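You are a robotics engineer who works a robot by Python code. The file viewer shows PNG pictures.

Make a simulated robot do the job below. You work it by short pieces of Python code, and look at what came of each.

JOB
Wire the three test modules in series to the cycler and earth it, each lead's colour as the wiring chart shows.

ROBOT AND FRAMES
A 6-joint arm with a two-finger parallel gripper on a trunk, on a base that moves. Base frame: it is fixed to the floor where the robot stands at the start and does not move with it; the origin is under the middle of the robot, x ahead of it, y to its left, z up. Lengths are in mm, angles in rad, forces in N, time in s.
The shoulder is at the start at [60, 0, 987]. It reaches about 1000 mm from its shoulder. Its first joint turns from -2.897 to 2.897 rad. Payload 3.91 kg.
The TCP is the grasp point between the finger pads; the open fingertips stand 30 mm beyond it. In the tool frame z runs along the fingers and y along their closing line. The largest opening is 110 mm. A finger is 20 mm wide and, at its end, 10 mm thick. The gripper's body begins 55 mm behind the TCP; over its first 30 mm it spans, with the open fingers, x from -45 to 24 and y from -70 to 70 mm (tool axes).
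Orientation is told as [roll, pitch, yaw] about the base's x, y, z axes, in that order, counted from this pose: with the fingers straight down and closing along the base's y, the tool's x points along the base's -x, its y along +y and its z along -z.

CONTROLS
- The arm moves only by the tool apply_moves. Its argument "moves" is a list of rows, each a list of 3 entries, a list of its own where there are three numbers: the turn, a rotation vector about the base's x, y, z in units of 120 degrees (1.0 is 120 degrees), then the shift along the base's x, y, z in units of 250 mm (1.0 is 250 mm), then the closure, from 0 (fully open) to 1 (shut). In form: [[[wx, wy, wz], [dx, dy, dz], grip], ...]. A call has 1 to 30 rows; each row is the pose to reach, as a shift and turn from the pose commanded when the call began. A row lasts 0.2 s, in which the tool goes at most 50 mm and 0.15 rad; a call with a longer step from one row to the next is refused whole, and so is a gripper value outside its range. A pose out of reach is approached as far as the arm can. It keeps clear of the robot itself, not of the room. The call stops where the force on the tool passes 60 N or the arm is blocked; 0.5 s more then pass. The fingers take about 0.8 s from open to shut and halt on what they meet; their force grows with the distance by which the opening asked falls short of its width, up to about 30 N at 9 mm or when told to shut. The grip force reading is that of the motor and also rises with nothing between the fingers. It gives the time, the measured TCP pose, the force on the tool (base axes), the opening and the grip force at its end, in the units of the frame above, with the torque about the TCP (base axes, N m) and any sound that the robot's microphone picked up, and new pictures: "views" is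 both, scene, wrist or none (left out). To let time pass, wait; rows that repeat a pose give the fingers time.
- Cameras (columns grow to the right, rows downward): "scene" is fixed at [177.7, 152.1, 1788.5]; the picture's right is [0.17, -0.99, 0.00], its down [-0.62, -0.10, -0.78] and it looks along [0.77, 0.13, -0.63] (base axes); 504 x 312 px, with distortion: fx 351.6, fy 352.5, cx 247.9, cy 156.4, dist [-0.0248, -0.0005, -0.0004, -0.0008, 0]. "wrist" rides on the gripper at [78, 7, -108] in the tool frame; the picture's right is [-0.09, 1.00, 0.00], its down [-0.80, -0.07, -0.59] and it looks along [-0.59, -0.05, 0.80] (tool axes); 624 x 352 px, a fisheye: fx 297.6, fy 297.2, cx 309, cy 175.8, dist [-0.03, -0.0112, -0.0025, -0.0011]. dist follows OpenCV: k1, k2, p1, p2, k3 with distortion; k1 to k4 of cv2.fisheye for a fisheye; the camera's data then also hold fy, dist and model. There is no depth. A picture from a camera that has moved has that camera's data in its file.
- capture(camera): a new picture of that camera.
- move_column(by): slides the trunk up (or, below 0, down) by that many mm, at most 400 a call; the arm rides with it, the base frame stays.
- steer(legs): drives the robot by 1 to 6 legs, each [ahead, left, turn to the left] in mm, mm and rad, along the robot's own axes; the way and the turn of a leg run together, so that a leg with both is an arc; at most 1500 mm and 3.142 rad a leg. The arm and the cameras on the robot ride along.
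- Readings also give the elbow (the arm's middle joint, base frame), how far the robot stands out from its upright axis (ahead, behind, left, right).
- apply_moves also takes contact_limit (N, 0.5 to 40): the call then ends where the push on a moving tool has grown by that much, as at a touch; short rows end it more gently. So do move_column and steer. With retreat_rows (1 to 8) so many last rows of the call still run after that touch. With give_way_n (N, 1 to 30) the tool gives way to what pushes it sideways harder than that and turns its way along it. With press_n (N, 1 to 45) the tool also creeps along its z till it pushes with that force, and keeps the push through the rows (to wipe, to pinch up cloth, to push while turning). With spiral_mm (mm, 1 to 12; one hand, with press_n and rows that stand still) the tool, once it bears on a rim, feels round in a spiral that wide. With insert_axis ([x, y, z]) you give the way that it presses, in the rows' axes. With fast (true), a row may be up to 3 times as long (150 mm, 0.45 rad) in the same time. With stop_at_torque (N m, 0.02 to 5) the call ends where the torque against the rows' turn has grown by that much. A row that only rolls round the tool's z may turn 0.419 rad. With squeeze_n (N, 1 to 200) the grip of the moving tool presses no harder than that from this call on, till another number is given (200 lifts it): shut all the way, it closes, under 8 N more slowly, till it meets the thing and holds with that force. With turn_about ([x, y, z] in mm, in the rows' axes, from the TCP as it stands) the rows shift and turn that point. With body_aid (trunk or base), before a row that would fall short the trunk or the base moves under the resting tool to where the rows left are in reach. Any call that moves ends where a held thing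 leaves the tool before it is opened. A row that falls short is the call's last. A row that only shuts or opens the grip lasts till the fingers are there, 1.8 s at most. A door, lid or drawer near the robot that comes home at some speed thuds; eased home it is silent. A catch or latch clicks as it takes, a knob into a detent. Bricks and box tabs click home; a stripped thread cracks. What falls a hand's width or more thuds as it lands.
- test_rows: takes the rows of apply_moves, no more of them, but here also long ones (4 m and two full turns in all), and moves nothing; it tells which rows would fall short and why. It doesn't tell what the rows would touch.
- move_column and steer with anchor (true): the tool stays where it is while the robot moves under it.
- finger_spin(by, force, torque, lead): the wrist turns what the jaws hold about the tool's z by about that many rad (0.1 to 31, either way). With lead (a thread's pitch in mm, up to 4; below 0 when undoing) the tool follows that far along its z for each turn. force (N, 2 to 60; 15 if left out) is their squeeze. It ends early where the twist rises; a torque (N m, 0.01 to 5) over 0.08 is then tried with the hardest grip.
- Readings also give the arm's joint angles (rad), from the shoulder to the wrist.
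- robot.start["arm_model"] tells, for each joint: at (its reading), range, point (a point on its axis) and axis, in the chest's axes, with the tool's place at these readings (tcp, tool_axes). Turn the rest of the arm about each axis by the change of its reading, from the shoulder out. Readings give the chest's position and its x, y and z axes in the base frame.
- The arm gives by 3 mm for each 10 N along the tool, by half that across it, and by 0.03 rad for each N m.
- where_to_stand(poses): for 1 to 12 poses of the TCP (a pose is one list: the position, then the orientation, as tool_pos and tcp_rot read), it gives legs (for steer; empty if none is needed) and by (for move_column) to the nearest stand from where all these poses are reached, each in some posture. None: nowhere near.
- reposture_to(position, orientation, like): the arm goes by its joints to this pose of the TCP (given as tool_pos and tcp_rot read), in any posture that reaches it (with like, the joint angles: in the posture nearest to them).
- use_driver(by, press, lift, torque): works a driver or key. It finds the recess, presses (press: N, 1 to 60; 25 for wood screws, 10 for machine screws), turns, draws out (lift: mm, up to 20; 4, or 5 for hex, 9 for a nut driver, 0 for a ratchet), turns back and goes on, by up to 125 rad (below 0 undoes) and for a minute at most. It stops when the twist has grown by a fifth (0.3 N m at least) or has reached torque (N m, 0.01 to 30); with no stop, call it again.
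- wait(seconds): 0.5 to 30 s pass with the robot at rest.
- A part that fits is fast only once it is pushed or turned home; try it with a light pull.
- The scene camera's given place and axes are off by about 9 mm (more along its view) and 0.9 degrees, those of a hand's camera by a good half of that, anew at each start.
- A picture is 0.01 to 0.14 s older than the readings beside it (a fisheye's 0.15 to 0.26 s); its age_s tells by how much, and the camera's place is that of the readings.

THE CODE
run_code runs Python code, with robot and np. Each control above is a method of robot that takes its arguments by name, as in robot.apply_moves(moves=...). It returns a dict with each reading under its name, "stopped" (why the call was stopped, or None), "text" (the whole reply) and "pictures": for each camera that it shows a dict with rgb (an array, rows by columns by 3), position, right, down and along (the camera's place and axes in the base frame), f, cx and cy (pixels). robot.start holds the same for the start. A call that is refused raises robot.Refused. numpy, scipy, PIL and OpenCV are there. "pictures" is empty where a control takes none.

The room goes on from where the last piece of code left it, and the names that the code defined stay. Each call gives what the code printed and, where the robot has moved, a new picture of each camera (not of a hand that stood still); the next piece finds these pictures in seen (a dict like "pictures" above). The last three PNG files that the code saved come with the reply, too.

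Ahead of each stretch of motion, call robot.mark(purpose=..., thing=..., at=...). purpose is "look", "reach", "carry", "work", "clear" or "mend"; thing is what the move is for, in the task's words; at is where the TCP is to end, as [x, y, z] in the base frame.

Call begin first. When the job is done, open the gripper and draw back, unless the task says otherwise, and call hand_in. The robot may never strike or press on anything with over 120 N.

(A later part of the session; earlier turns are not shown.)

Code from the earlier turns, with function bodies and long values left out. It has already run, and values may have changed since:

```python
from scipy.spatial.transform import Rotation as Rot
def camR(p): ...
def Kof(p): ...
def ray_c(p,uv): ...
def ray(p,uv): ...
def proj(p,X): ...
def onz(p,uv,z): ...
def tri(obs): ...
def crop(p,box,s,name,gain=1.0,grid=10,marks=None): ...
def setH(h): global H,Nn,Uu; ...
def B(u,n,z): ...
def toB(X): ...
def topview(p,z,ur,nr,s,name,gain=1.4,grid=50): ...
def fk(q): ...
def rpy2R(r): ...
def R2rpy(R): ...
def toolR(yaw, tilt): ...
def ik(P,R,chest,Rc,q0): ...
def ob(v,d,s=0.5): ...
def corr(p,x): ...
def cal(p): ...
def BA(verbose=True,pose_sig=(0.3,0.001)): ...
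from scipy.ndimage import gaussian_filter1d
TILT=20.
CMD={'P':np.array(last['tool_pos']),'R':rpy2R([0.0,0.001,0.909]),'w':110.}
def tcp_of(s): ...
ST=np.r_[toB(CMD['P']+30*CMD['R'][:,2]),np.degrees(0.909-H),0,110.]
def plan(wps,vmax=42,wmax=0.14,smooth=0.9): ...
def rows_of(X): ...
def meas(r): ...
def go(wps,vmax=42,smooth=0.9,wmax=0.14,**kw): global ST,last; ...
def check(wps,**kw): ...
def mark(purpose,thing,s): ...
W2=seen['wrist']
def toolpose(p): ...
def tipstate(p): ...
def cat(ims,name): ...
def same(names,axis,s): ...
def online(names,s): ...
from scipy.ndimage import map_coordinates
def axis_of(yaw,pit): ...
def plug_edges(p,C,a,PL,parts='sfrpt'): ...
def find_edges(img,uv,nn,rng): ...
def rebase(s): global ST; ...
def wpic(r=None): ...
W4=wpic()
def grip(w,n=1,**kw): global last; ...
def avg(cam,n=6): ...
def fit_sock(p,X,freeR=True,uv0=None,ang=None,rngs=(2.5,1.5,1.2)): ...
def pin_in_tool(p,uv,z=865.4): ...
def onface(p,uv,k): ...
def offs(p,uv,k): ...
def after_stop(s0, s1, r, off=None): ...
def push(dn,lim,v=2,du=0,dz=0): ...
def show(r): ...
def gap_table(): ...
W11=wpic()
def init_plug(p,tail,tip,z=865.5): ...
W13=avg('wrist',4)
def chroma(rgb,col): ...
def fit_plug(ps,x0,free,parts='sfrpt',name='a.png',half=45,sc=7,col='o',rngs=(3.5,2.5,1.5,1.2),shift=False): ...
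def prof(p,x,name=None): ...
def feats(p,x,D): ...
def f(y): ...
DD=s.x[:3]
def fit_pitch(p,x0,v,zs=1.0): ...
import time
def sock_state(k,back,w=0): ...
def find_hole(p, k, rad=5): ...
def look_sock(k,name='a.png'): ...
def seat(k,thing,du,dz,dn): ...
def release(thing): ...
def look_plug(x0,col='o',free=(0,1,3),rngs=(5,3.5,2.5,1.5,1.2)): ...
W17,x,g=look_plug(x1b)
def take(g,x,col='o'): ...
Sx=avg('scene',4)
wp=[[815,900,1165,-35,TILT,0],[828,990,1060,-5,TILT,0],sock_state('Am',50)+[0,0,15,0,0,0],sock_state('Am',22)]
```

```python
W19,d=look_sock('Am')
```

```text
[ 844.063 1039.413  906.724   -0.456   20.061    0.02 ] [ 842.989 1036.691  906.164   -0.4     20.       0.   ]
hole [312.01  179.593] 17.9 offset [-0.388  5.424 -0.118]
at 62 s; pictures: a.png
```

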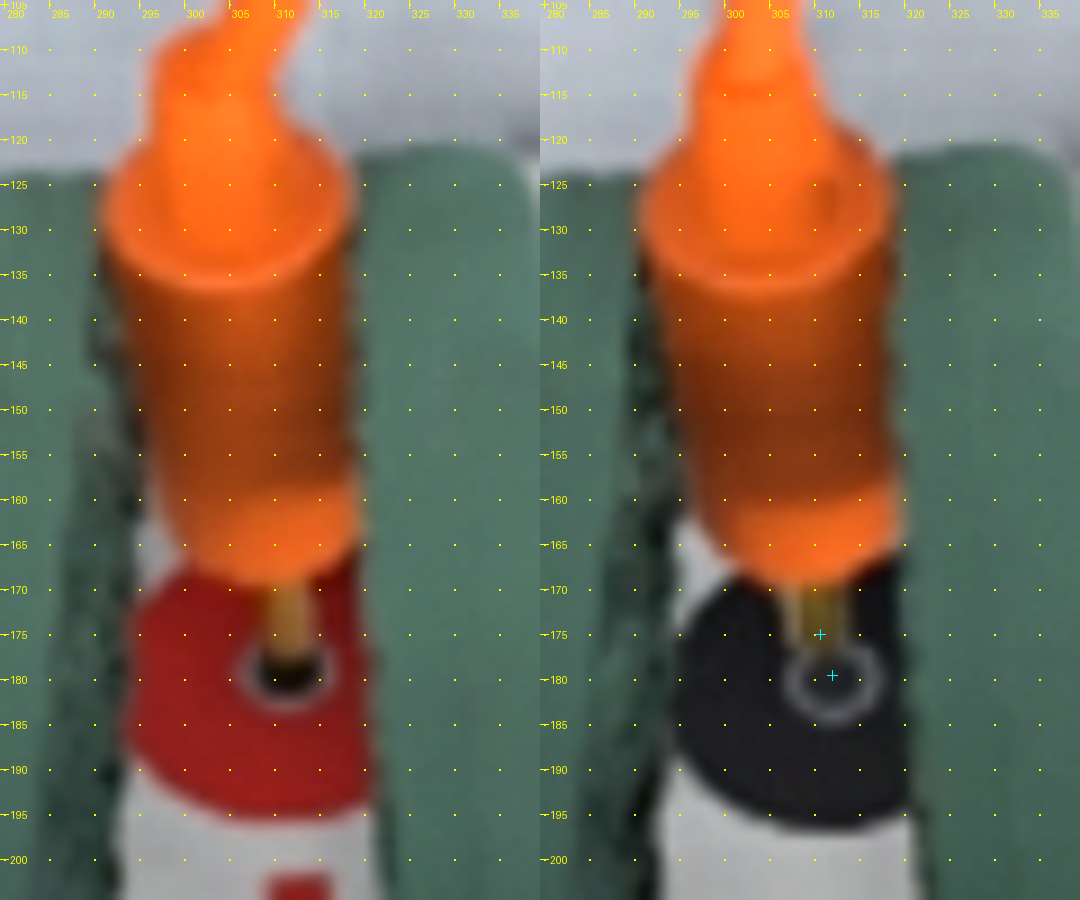

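```python
print(seat('Am','orange lead',-0.55,0.0,21.3))
Sx=avg('scene',3);topview(cal(Sx),865,(500,950),(620,900),3.5,'b.png',grid=25)
```

```text
t 63.8 tip [ 843.4 1060.4  906.6   -0.6   19.2    0. ] F [  0.3 -18.   -0.9] w 12.5 30.5 q [0.243, 0.859, 0.0, 1.068, 0.091, 0.888, -0.267] stop None ['heard: snap']
t 65.1 tip [ 844.6 1059.9  904.9   -0.6   20.6   -0.2] F [ 2.1  9.2 -3.2] w 12.5 30.0 q [0.246, 0.84, 0.0, 1.103, 0.101, 0.846, -0.278] stop None []
True
at 65 s; pictures: scene, wrist, a.png, b.png
```

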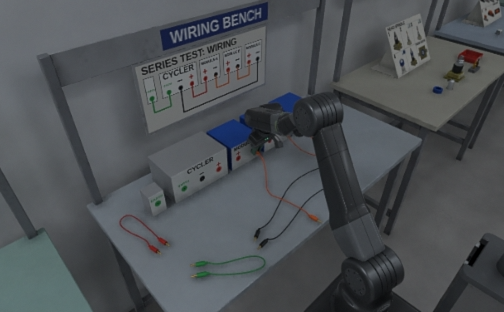

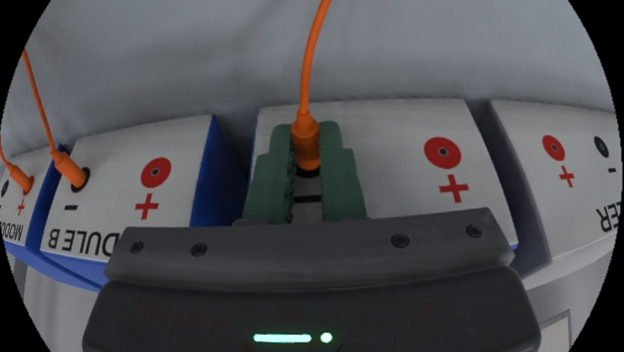

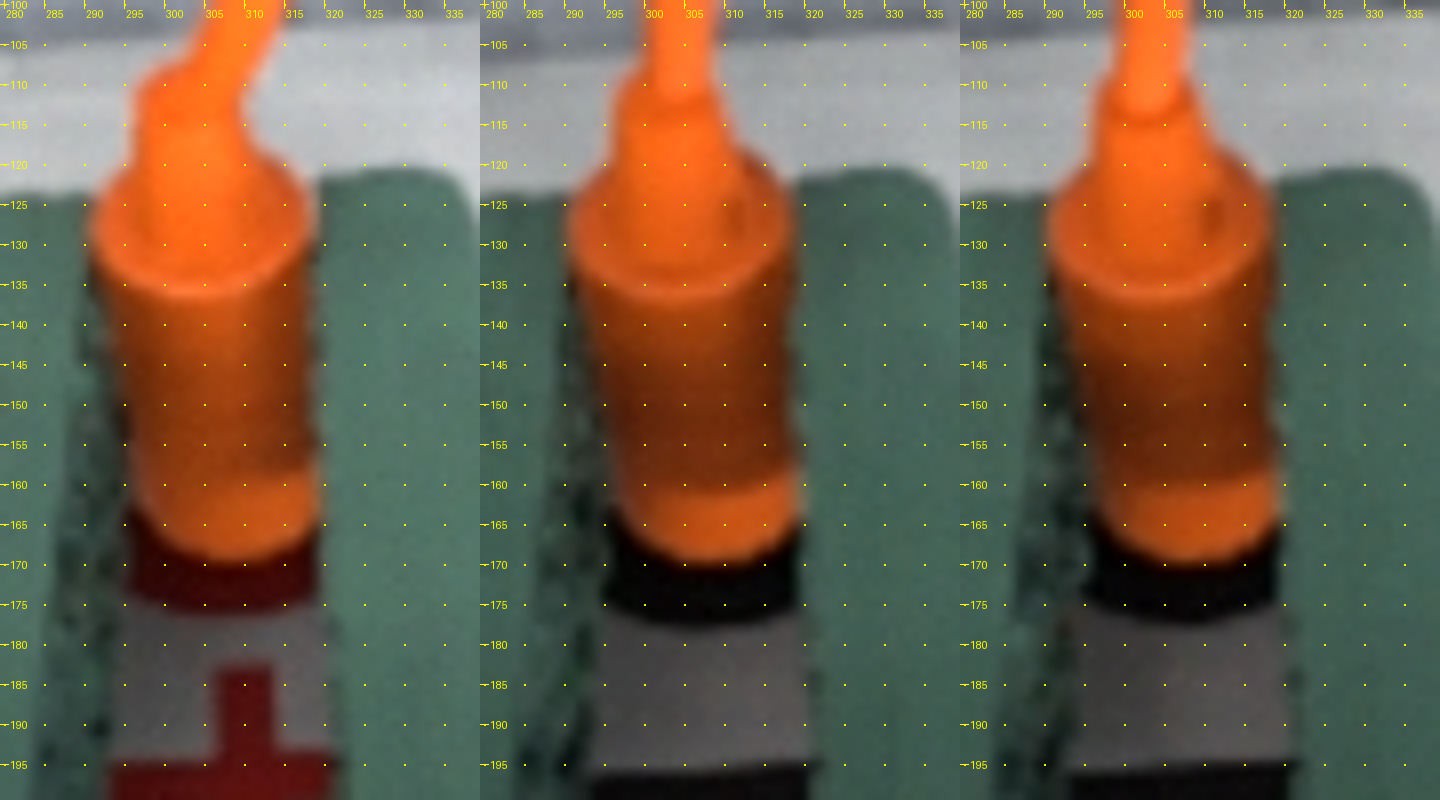

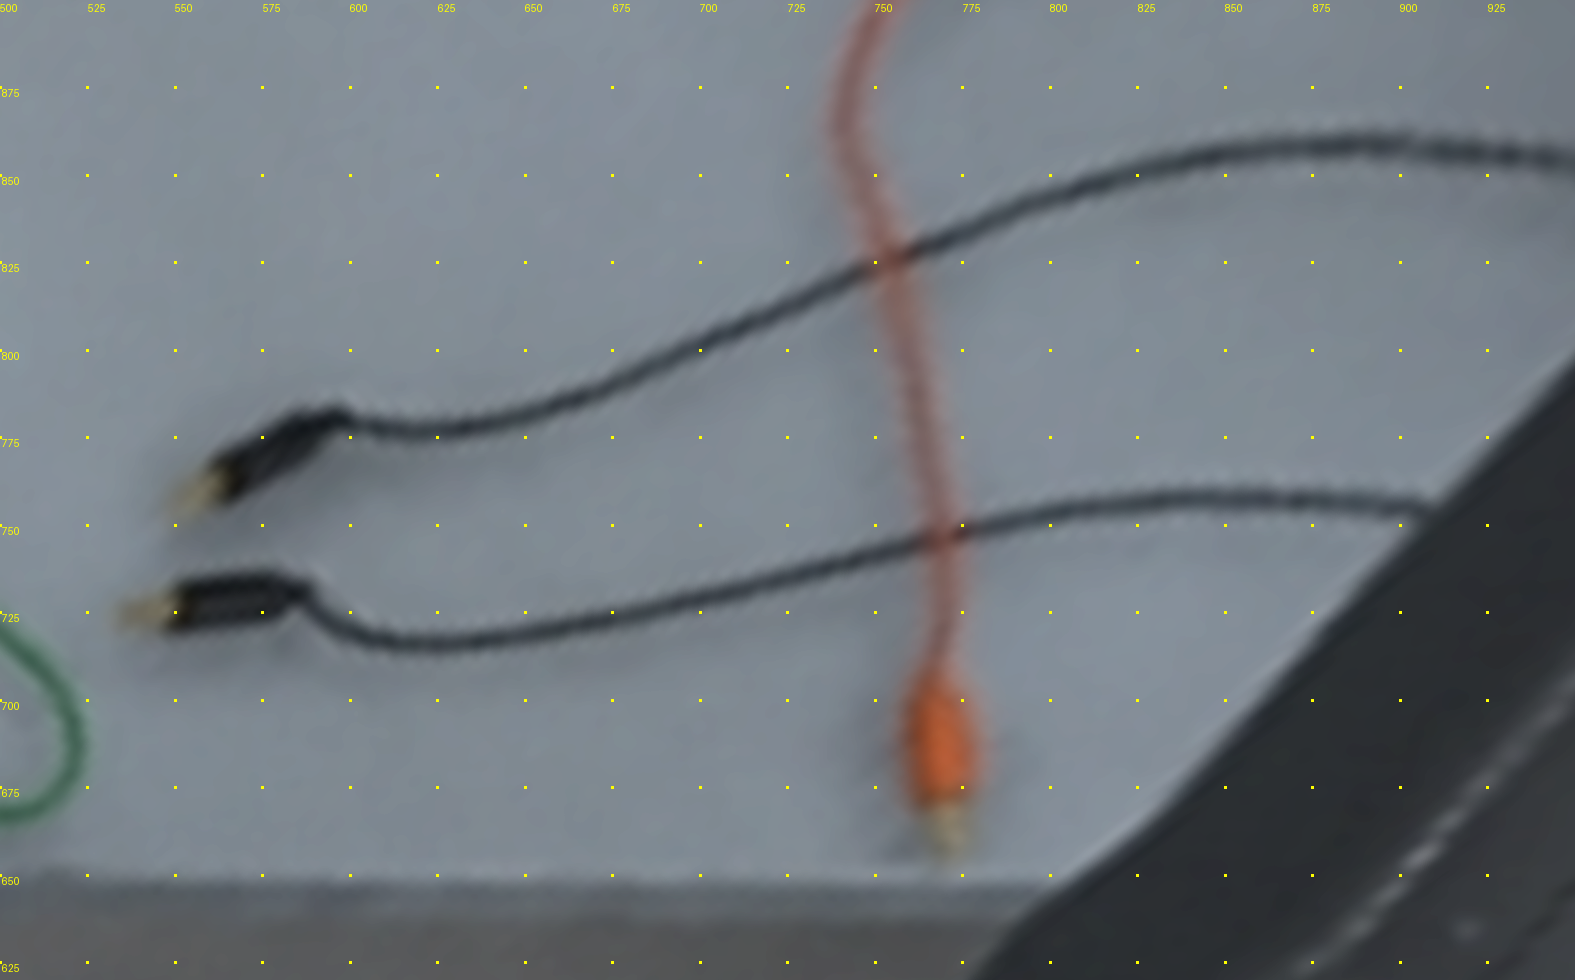

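```python
mark('work','orange lead',ST+[0,6,0,0,0,0])
s0=ST.copy()
r=go([[s0[0],1072.5,*s0[2:]]],vmax=5,smooth=0.4);time.sleep(.15);pa=wpic()
r=go([[s0[0],1060,*s0[2:]]],vmax=6,smooth=0.4);time.sleep(.15);pb=wpic()
cat([crop(p,(280,100,340,200),8,None,1.8,grid=5) for p in(W11,pa,pb)],'a.png')
```

```text
t 66.4 tip [ 843.7 1060.6  906.2   -0.7   18.6    0.1] F [ -0.4 -32.9   0. ] w 12.5 29.5 q [0.241, 0.867, 0.0, 1.049, 0.089, 0.909, -0.265] stop None []
t 67.3 tip [ 843.3 1060.   905.7   -0.6   19.7   -0.2] F [ 2.9 -3.6 -0.6] w 12.5 29.6 q [0.243, 0.852, 0.0, 1.08, 0.093, 0.873, -0.269] stop None []
at 67 s; pictures: scene, wrist, a.png
```

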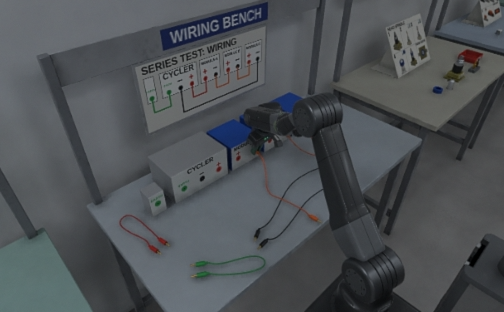

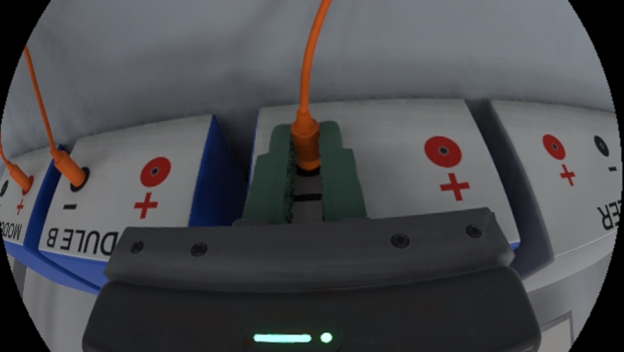

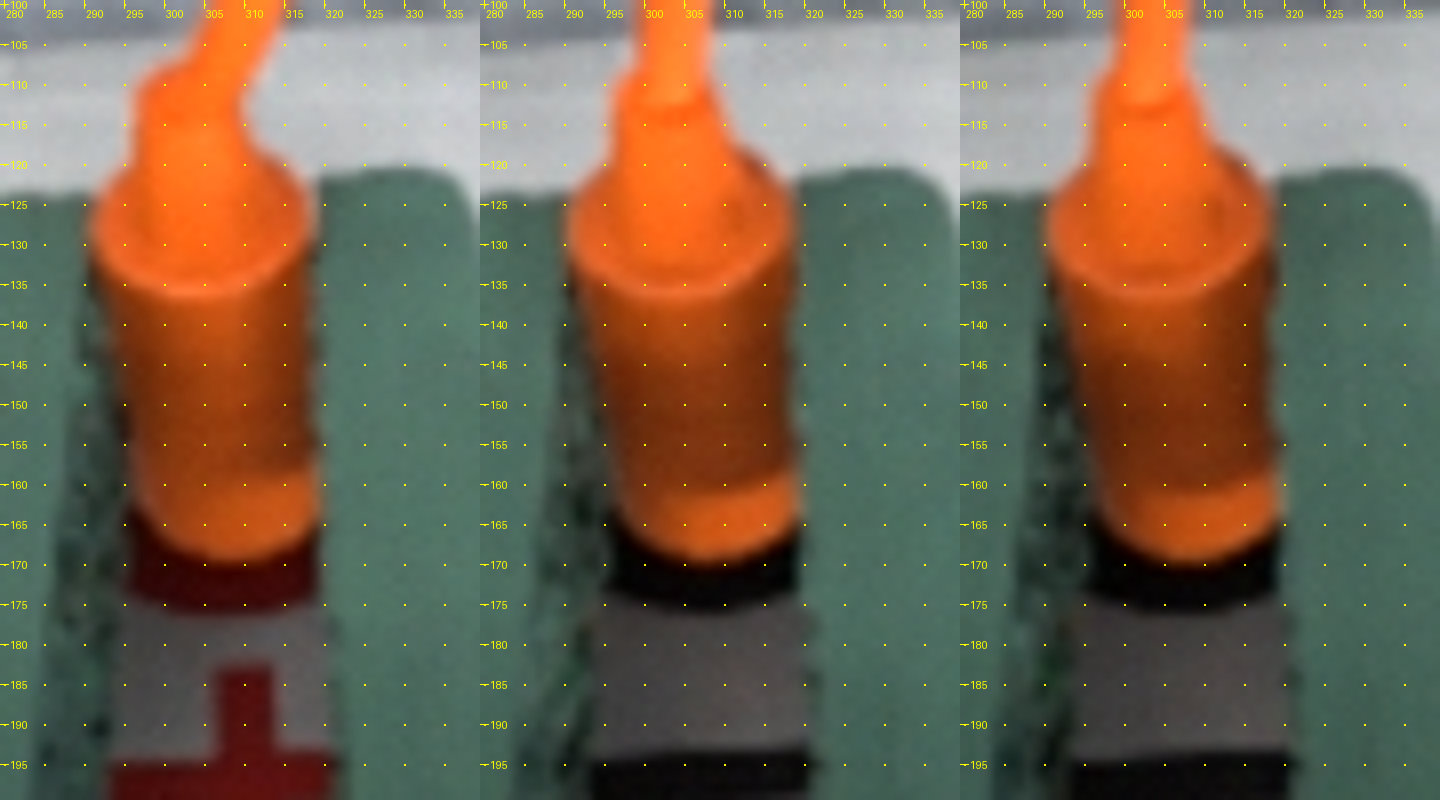

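```python
def seat(k,thing,du,dz,dn):
    s0=ST.copy();home=s0+[du,dn,dz,0,0,0];s1=home+[0,11.5,0,0,0,0];sa=s0+[du,2,dz,0,0,0]
    mark('work',thing,home)
    r=go([sa,s1],vmax=[2,4],smooth=0,contact_limit=36)
    if r['stopped']: after_stop(sa,s1,r)
    time.sleep(0.1);pa=wpic();ims=[crop(W11,(280,100,340,200),8,None,1.8,grid=5),crop(pa,(280,100,340,200),8,None,1.8,grid=5)]
    F=-toB(r['ft_force'])[1];ok='snap' in r['text'] and F>22
    if ok:
        r=go([ST-[0,(F+4)*0.43,0,0,0,0]],vmax=6,smooth=0.4);time.sleep(0.15)
        ims.append(crop(wpic(),(280,100,340,200),8,None,1.8,grid=5))
    cat(ims,'a.png');return ok
x1a=[768.5,687,865.6,-175,0]
up=release('orange lead')
wp=[up,[772,702,945,-163,TILT,31],[768.5,687,903,-175,TILT,31]]
check(wp)
mark('reach','orange lead',[768.5,687,863.4,-175,TILT,31])
r=go(wp,vmax=[25,40,25],wmax=0.145)
```

```text
t 68.1 tip [ 843.1 1060.   905.7   -0.1   19.8    0. ] F [ 0.4 -0.   0.4] w 31.7 0.0 q [0.244, 0.852, 0.0, 1.08, 0.098, 0.873, -0.281] stop None ['mean force: [-0.24, -1.61, 0.19]']
26 rows; qmin [ 0.057  0.395  0.     1.084 -0.417  0.812 -0.278] qmax [0.245 0.841 0.    1.858 0.1   1.272 2.946] err 0.0
every row is in reach
t 73.8 tip [ 769.6  687.2  901.  -174.9   20.1   -0.1] F [-0.4 -0.2 -0.1] w 31.7 0.0 q [0.168, 0.443, 0.0, 1.857, -0.091, 1.183, 2.943] stop None []
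at 74 s; pictures: scene, wrist
```

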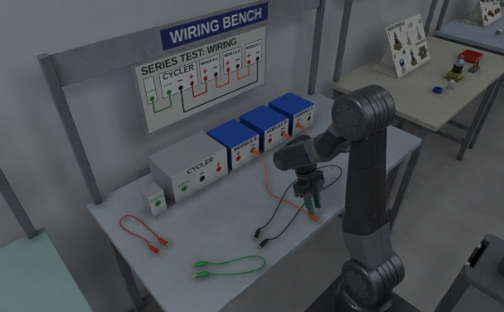

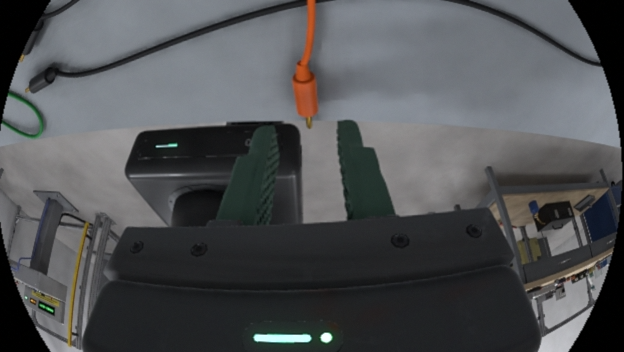

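```python
def auto_feats(p,x,col='o'):
    q=cal(p);v0=feats(q,x,DD);C=B(*x[:3]);a=axis_of(*x[3:5]);ln=proj(q,[C-30*a,C+40*a]);out=[]
    lum=p['rgb'].astype(float).sum(2);ch=chroma(p['rgb'],'o');A=p['rgb'].astype(float)
    hue=A[...,1]/(A[...,0]+1) if col in 'or' else (ch if col=='g' else lum)
    for i,v in enumerate(v0):
        vv=np.arange(v-4,v+4,.1);uu=ln[0,0]+(vv-ln[0,1])*(ln[1,0]-ln[0,0])/(ln[1,1]-ln[0,1])
        img=[lum,lum,hue,-ch][i]
        val=np.mean([map_coordinates(img,[vv,uu+o],order=3) for o in(-.7,0,.7)],0)
        g=gaussian_filter1d(val,4,order=1)[12:-12];out.append(vv[12:-12][g.argmax()])
    return np.array(out)
W20,x,g=look_plug(x1a)
print(auto_feats(W2,[861.8,875.35,865.6,83.3,0])-[45.3,61.7,95,107.2],auto_feats(W4,[863.9,876.6,865.6,83.3,0])-[115.7,136.3,169.3,177.5],auto_feats(W13,[1070.2,803.9,868.8,100.7,-2.4])-[68.7,86.2,118,128.5],auto_feats(W17,[806.26,708.9,865.4,-172.6,-3.3])-[66.7,84.4,116.4,126.8])
v=auto_feats(W20,x[:5]);print(v);xp=fit_pitch(cal(W20),x[:5],v)
cat([crop(p,(290,55,330,135),10,None,1.5,grid=5) for p in(W17,W20)],'b.png')
```

```text
[ 768.69   686.948  902.924 -174.846   20.015    0.058] [ 768.5  687.   903.  -175.    20.    31. ]
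plug [ 768.54  688.57  865.6  -174.6     0.      7.03   26.7    17.3     1.85] rms 0.38
grasp [ 768.347  688.625  864.014 -174.753   20.      31.   ]
[ 0.375  0.537 -0.474 -0.334] [ 0.129  0.072  0.072 -0.75 ] [ 0.469  0.151 -0.114 -0.403] [ 0.5    0.687  0.058 -1.133]
[ 66.093  83.271 116.77  127.551]
[ 768.579  688.133  865.152 -174.599   -1.828] [-1.169  1.3    0.071 -0.152 -0.448]
at 74 s; pictures: a.png, b.png
```

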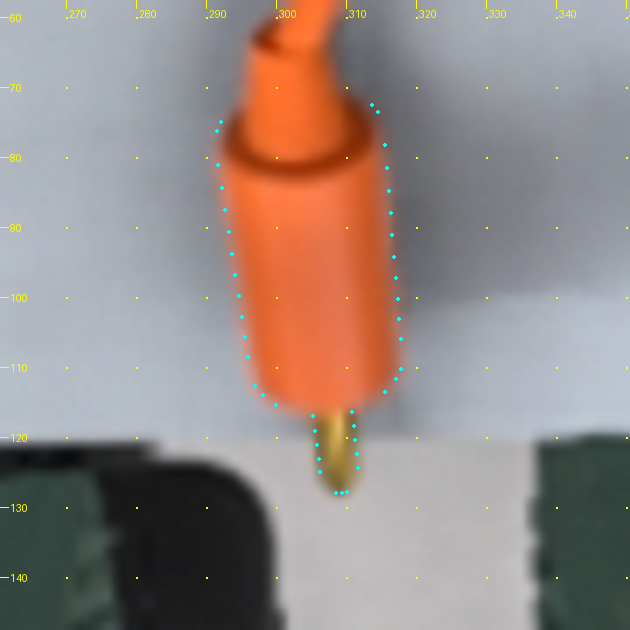

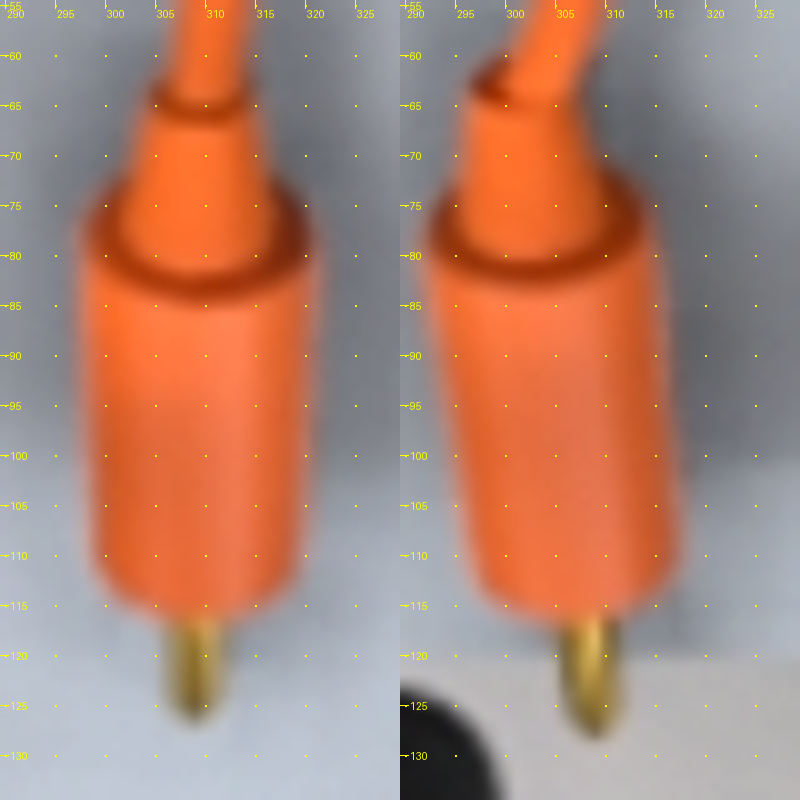

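```python
xp=fit_pitch(cal(W20),x[:5],[65.3,82.8,116.8,128.5])
g[2]=863.7;g[1]-=0.3;W21=take(g,x)
```

```text
[ 768.59   688.016  865.044 -174.599   -0.3  ] [-1.022  0.848  0.758 -0.522 -0.556]
t 75.1 tip [ 769.4  689.5  863.9 -174.7   20.1    0.1] F [0.4 1.1 0.8] w 31.7 0.2 q [0.166, 0.531, 0.0, 1.887, -0.096, 1.066, 2.957] stop None []
[ 768.876  689.658  864.513 -174.742   20.105    0.08 ]
plug [ 768.67  691.78  865.6  -174.04    0.      7.03   26.7    17.3     1.85] rms 0.53
rel [-0.211  2.125  1.087]
t 75.8 tip [ 768.1  688.   863.7 -174.7   20.1    0.1] F [-0.4  0.2  0.8] w 12.8 30.0 q [0.166, 0.527, 0.0, 1.888, -0.096, 1.068, 2.955] stop None ['mean force: [-0.01, 0.02, 0.28]']
at 76 s; pictures: scene, wrist, a.png
```

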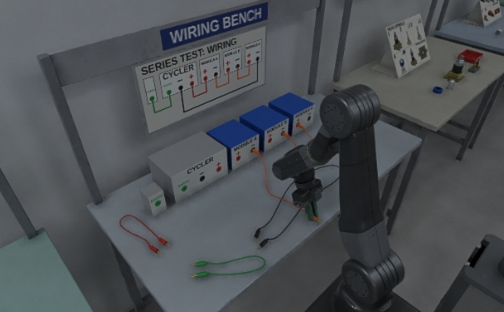

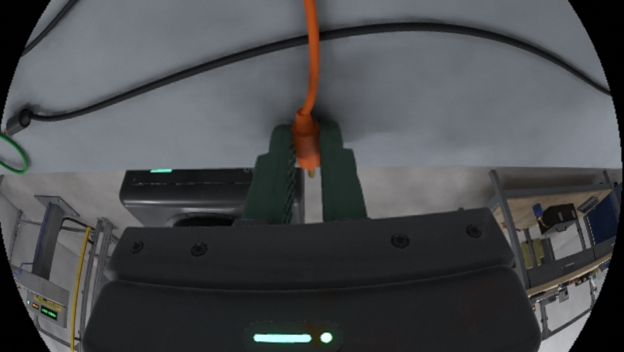

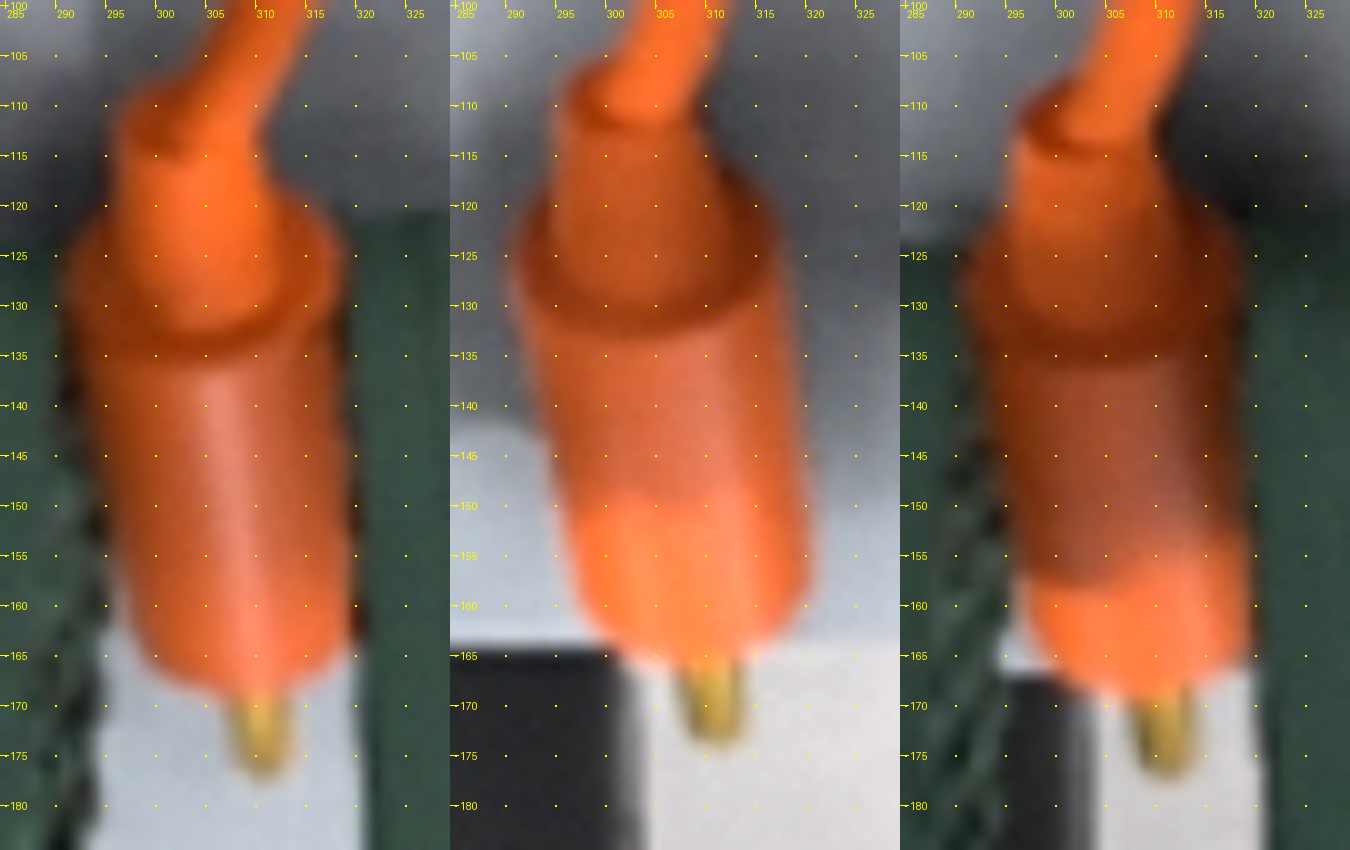

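```python
wp=[[770,697,900,-172,TILT,0],[880,820,950,-88,TILT,0],[945,965,925,-8,TILT,0],sock_state('Bp',50),sock_state('Bp',22)]
check(wp)
mark('carry','orange lead',sock_state('Bp',0))
r=go(wp,vmax=[22,38,38,30,14],wmax=0.145)
```

```text
26 rows; qmin [ 0.15   0.474  0.     0.992 -0.427  0.722 -0.473] qmax [0.435 0.893 0.    1.882 0.165 1.173 2.95 ] err 0.0
every row is in reach
t 82.3 tip [ 943.2 1036.9  907.4   -0.4   19.7   -0. ] F [ 0.2 -0.2 -0.1] w 12.8 29.5 q [0.41, 0.89, 0.0, 0.991, 0.161, 0.944, -0.466] stop None []
at 82 s; pictures: scene, wrist
```

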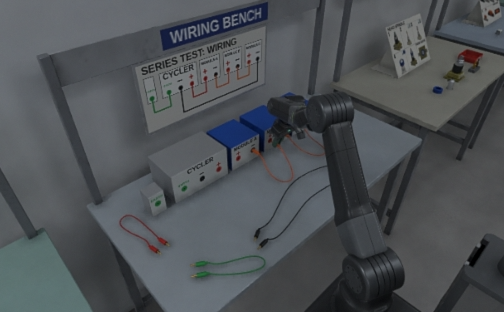

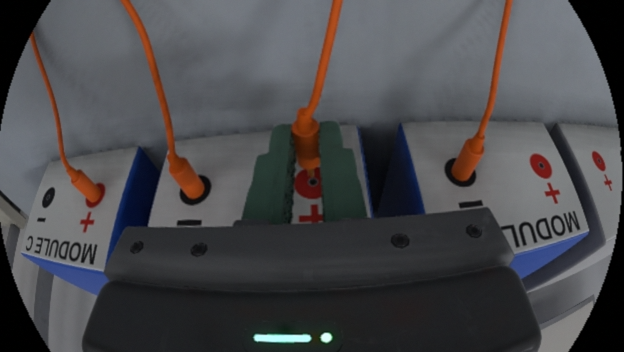

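```python
W22,d=look_sock('Bp')
```

```text
[ 942.611 1038.489  906.143   -0.3     19.73    -0.066] [ 942.885 1036.459  906.      -0.4     20.       0.   ]
hole [312.75  181.406] 19.0 offset [-0.783  6.102  0.794]
at 82 s; pictures: a.png
```

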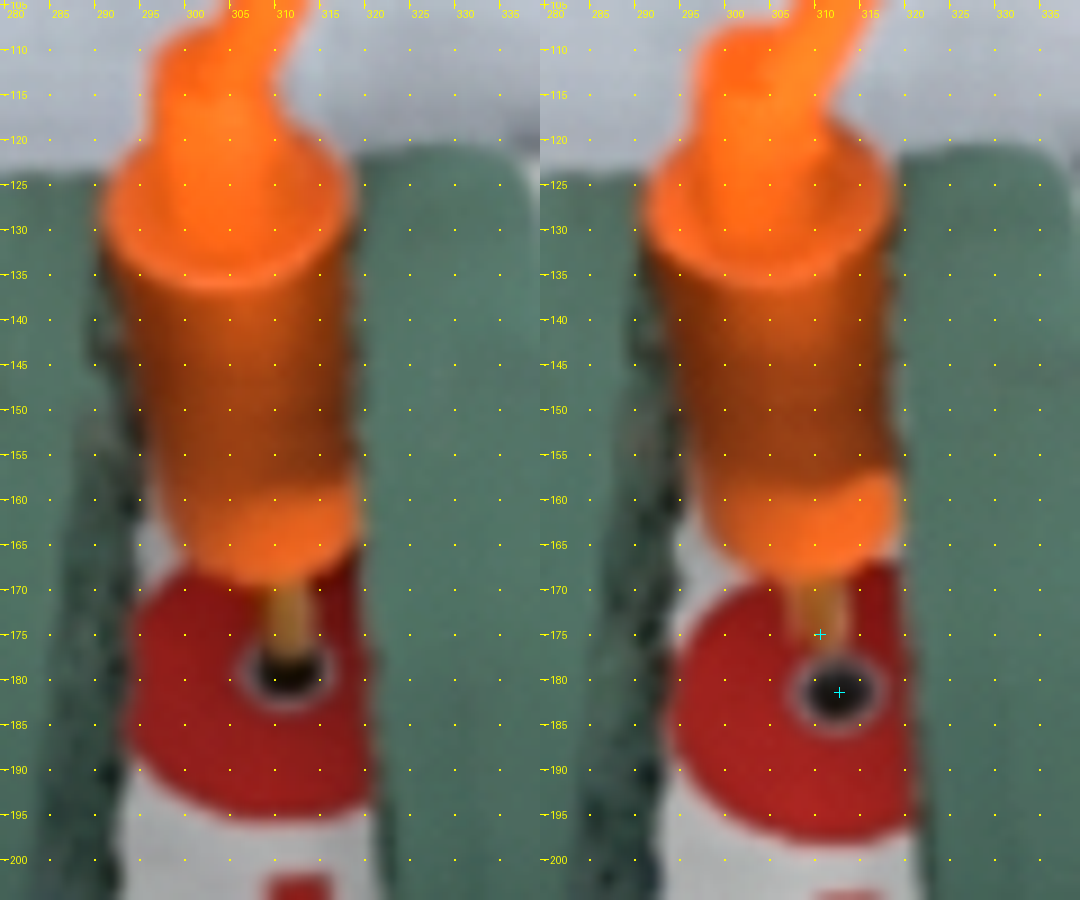

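```python
print(seat('Bp','orange lead',-0.8,0.4,22.5))
Sx=avg('scene',3);topview(cal(Sx),865,(180,950),(620,1200),1.8,'b.png',grid=50)
```

```text
t 84.6 tip [ 942.7 1057.7  907.    -0.6   18.3    0.3] F [  0.7 -31.    1.3] w 12.8 30.1 q [0.393, 0.949, 0.0, 0.876, 0.136, 1.023, -0.428] stop None ['heard: snap']
t 85.6 tip [ 943.  1057.4  907.    -0.6   19.8   -0.3] F [4.9 3.8 1.4] w 12.7 30.5 q [0.396, 0.927, 0.0, 0.922, 0.145, 0.97, -0.438] stop None []
True
at 86 s; pictures: scene, wrist, a.png, b.png
```

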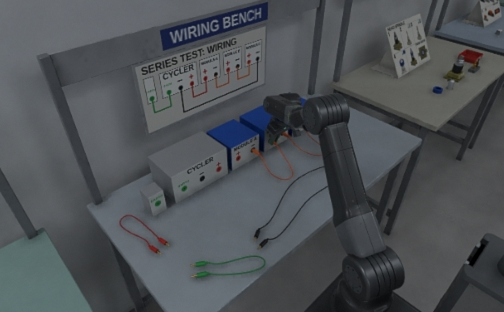

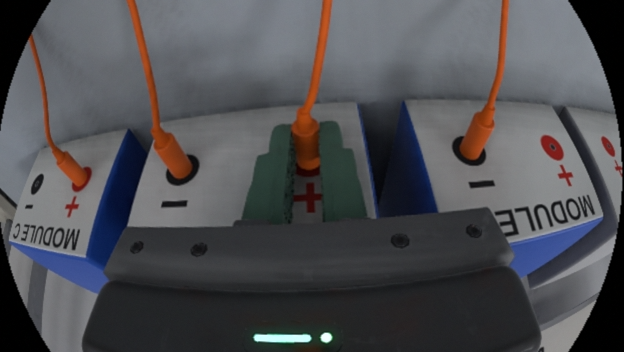

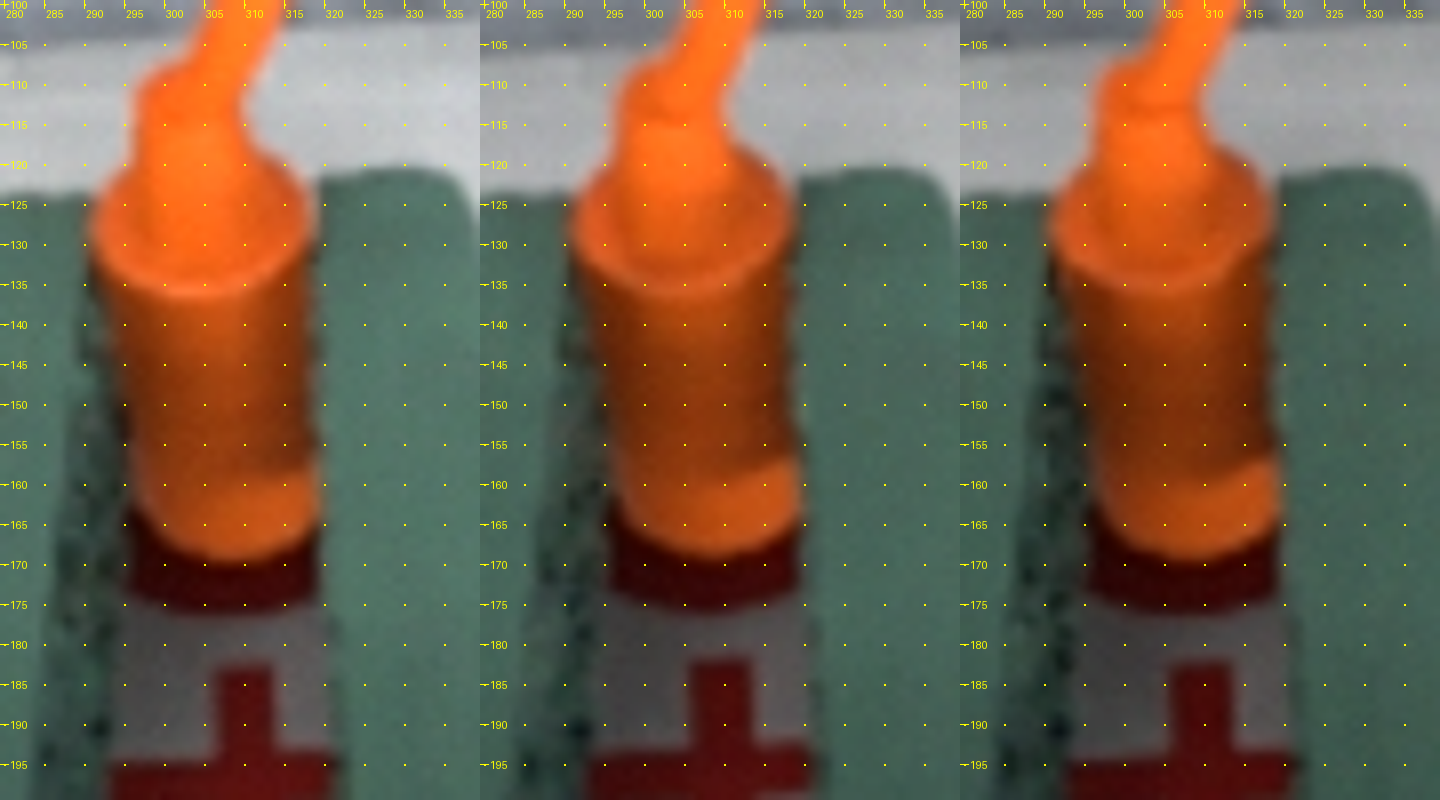

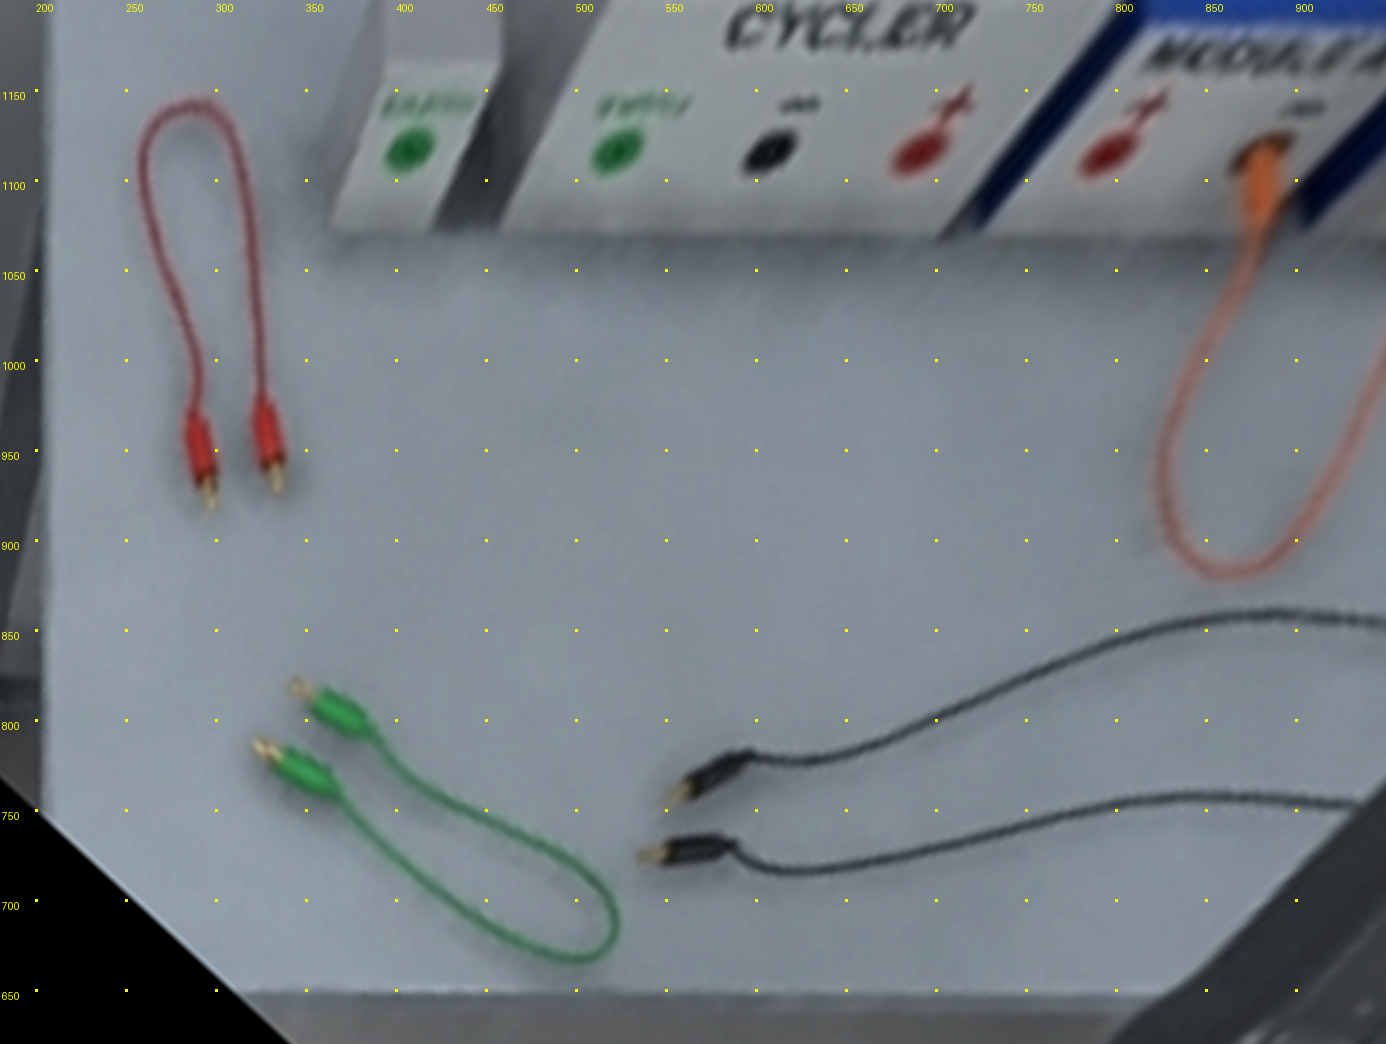

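```python
xr1=[329.5,956.5,865.6,190,0]
up=release('orange lead')
wp=[up,[620,930,975,85,TILT,31],[345,945,945,178,TILT,31],[329.5,956.5,903,190,TILT,31]]
check(wp,vmax=[25,42,42,25],wmax=0.145)
```

```text
t 87.0 tip [ 944.4 1057.6  906.8   -0.6   19.8   -0.2] F [ 0.2  0.2 -0.1] w 30.6 0.1 q [0.396, 0.927, 0.0, 0.92, 0.147, 0.972, -0.438] stop None ['mean force: [0.17, -0.06, -0.01]']
29 rows; qmin [-0.555  0.594  0.     0.615  0.132  0.972 -2.747] qmax [ 0.401  1.089  0.     1.275  0.366  1.761 -0.445] err 0.0
would fall short: row 26, 27, 28, 29 (row 26: joint 6 at its end (1 is at the shoulder); short by 3.0 mm and 0.733 rad; another posture of the arm reaches the last pose; with body_aid the robot looks for a place from which the rows are in reach)
at 87 s; pictures: scene, wrist
```

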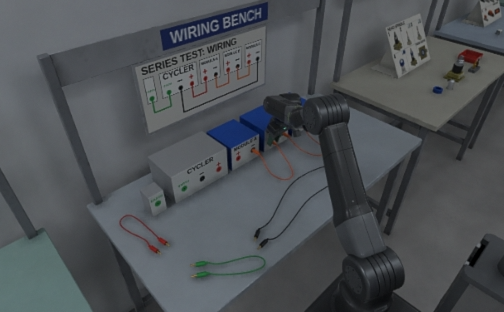

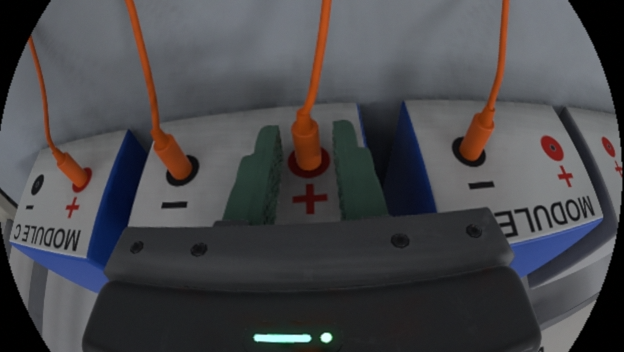

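```python
def rows_of(X):
    rows=[];prev=np.zeros(3)
    for s in X:
        P,R=tcp_of(s);w=Rot.from_matrix(R@CMD['R'].T).as_rotvec();a=np.linalg.norm(w)
        if a>1:
            w2=w*(1-2*np.pi/a)
            if np.linalg.norm(w2-prev)<np.linalg.norm(w-prev): w=w2
        prev=w
        rows.append([(w/np.radians(120)).tolist(),((P-CMD['P'])/250).tolist(),float(np.clip(1-s[5]/110,0,1))])
    return rows
check(wp,vmax=[25,42,42,25],wmax=0.145)
```

```text
29 rows; qmin [-0.555  0.594  0.     0.615  0.132  0.972 -2.747] qmax [ 0.401  1.089  0.     1.275  0.366  1.761 -0.445] err 0.0
every row is in reach
at 87 s; pictures: scene, wrist
```

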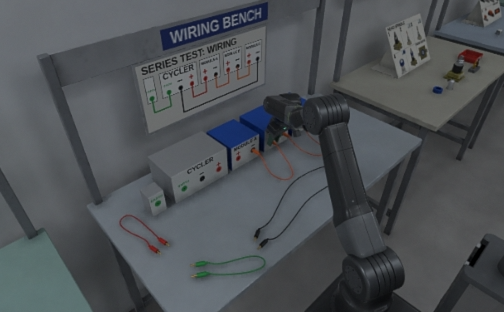

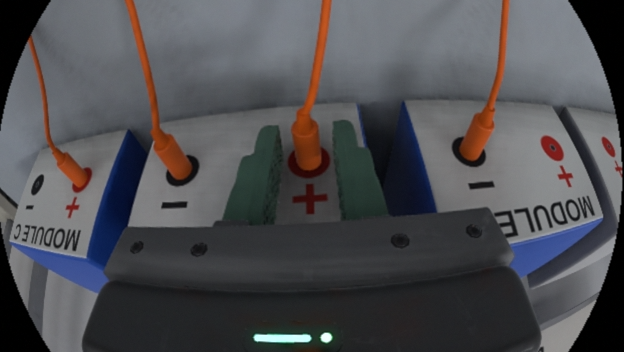

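```python
mark('reach','red lead',[329.5,956.5,863.4,190,TILT,31])
r=go(wp,vmax=[25,42,42,25],wmax=0.145)
```

```text
t 93.8 tip [331.2 957.1 903.  190.1  19.7   0.1] F [-0.3 -0.4 -0.2] w 30.6 0.1 q [-0.553, 1.08, 0.0, 0.63, 0.127, 1.751, -2.752] stop None []
at 94 s; pictures: scene, wrist
```

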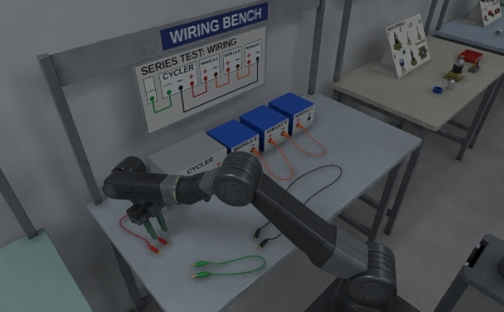

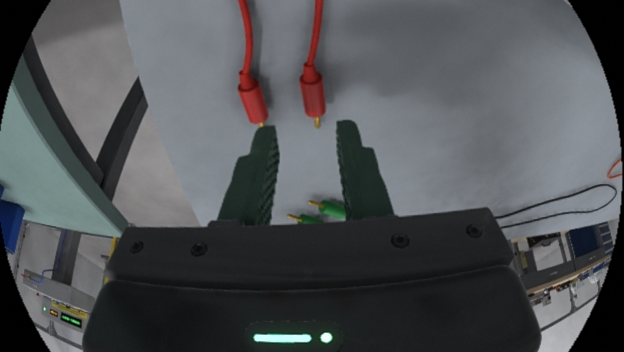

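```python
W23,x,g=look_plug(xr1,col='r')
v=auto_feats(W23,x[:5],'r');print(v);xp=fit_pitch(cal(W23),x[:5],v-[.35,.35,-.1,-.65])
cat([crop(p,(290,55,330,135),10,None,1.5,grid=5) for p in(W20,W23)],'b.png')
crop(avg('scene',3),(90,130,230,270),7,'c.png',1.6)
```

```text
[329.64  956.335 903.604 190.153  19.77    0.184] [329.5 956.5 903.  190.   20.   31. ]
plug [334.02 957.89 865.6  192.6    0.     7.03  26.7   17.3    1.85] rms 0.58
grasp [333.885 958.059 863.204 192.442  20.     31.   ]
[ 66.665  84.587 116.69  127.262]
[334.148 957.346 865.43  192.596  -1.789] [ 0.058 -0.421  0.896 -0.514 -0.17 ]
at 94 s; pictures: a.png, b.png, c.png
```

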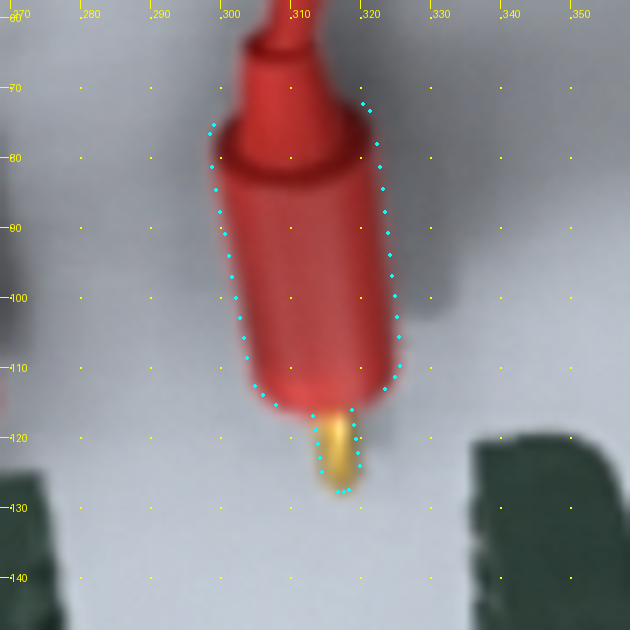

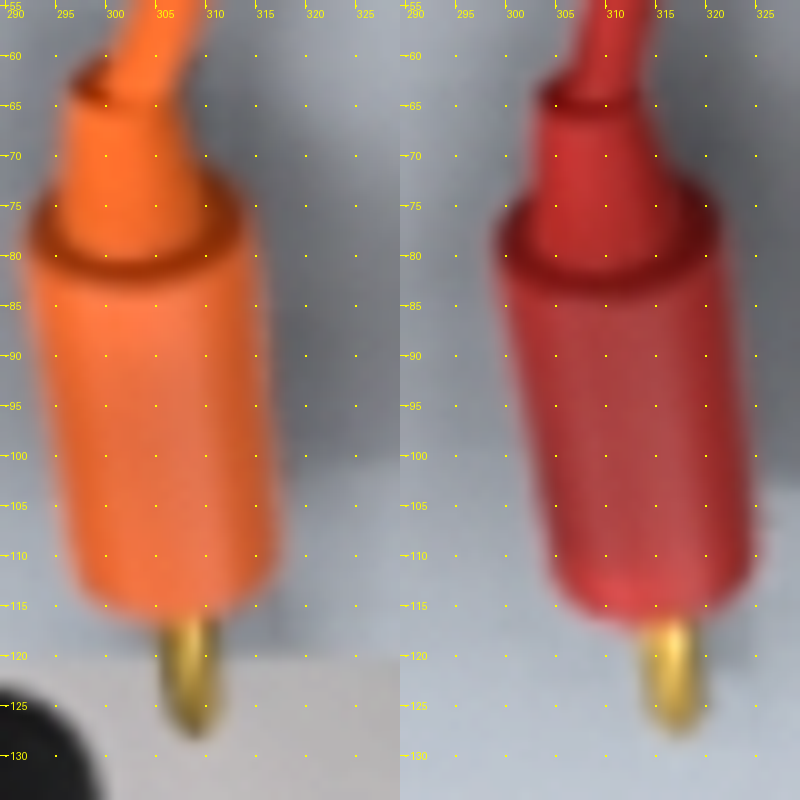

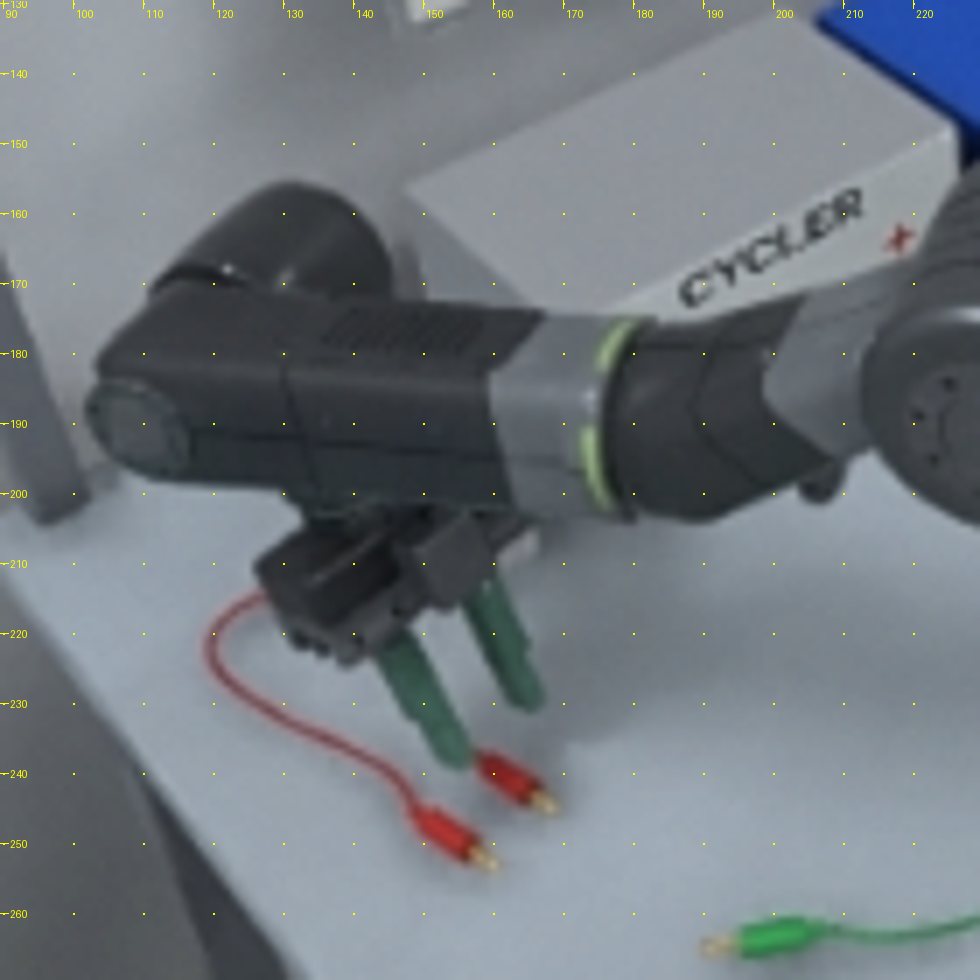

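```python
g[1]-=0.4;g[2]=863.4;g[4]=19.2;W24=take(g,x,'r')
```

```text
t 95.1 tip [335.  957.3 862.8 192.4  19.4   0.1] F [ 0.3  0.3 -0.1] w 30.6 0.1 q [-0.553, 1.114, 0.0, 0.679, 0.112, 1.667, -2.805] stop None []
[333.063 958.361 863.149 192.438  19.456   0.023]
plug [331.09 963.42 865.6  192.46   0.     7.03  26.7   17.3    1.85] rms 0.88
rel [-1.972  5.055  2.451]
at 95 s; pictures: scene, wrist, a.png
```

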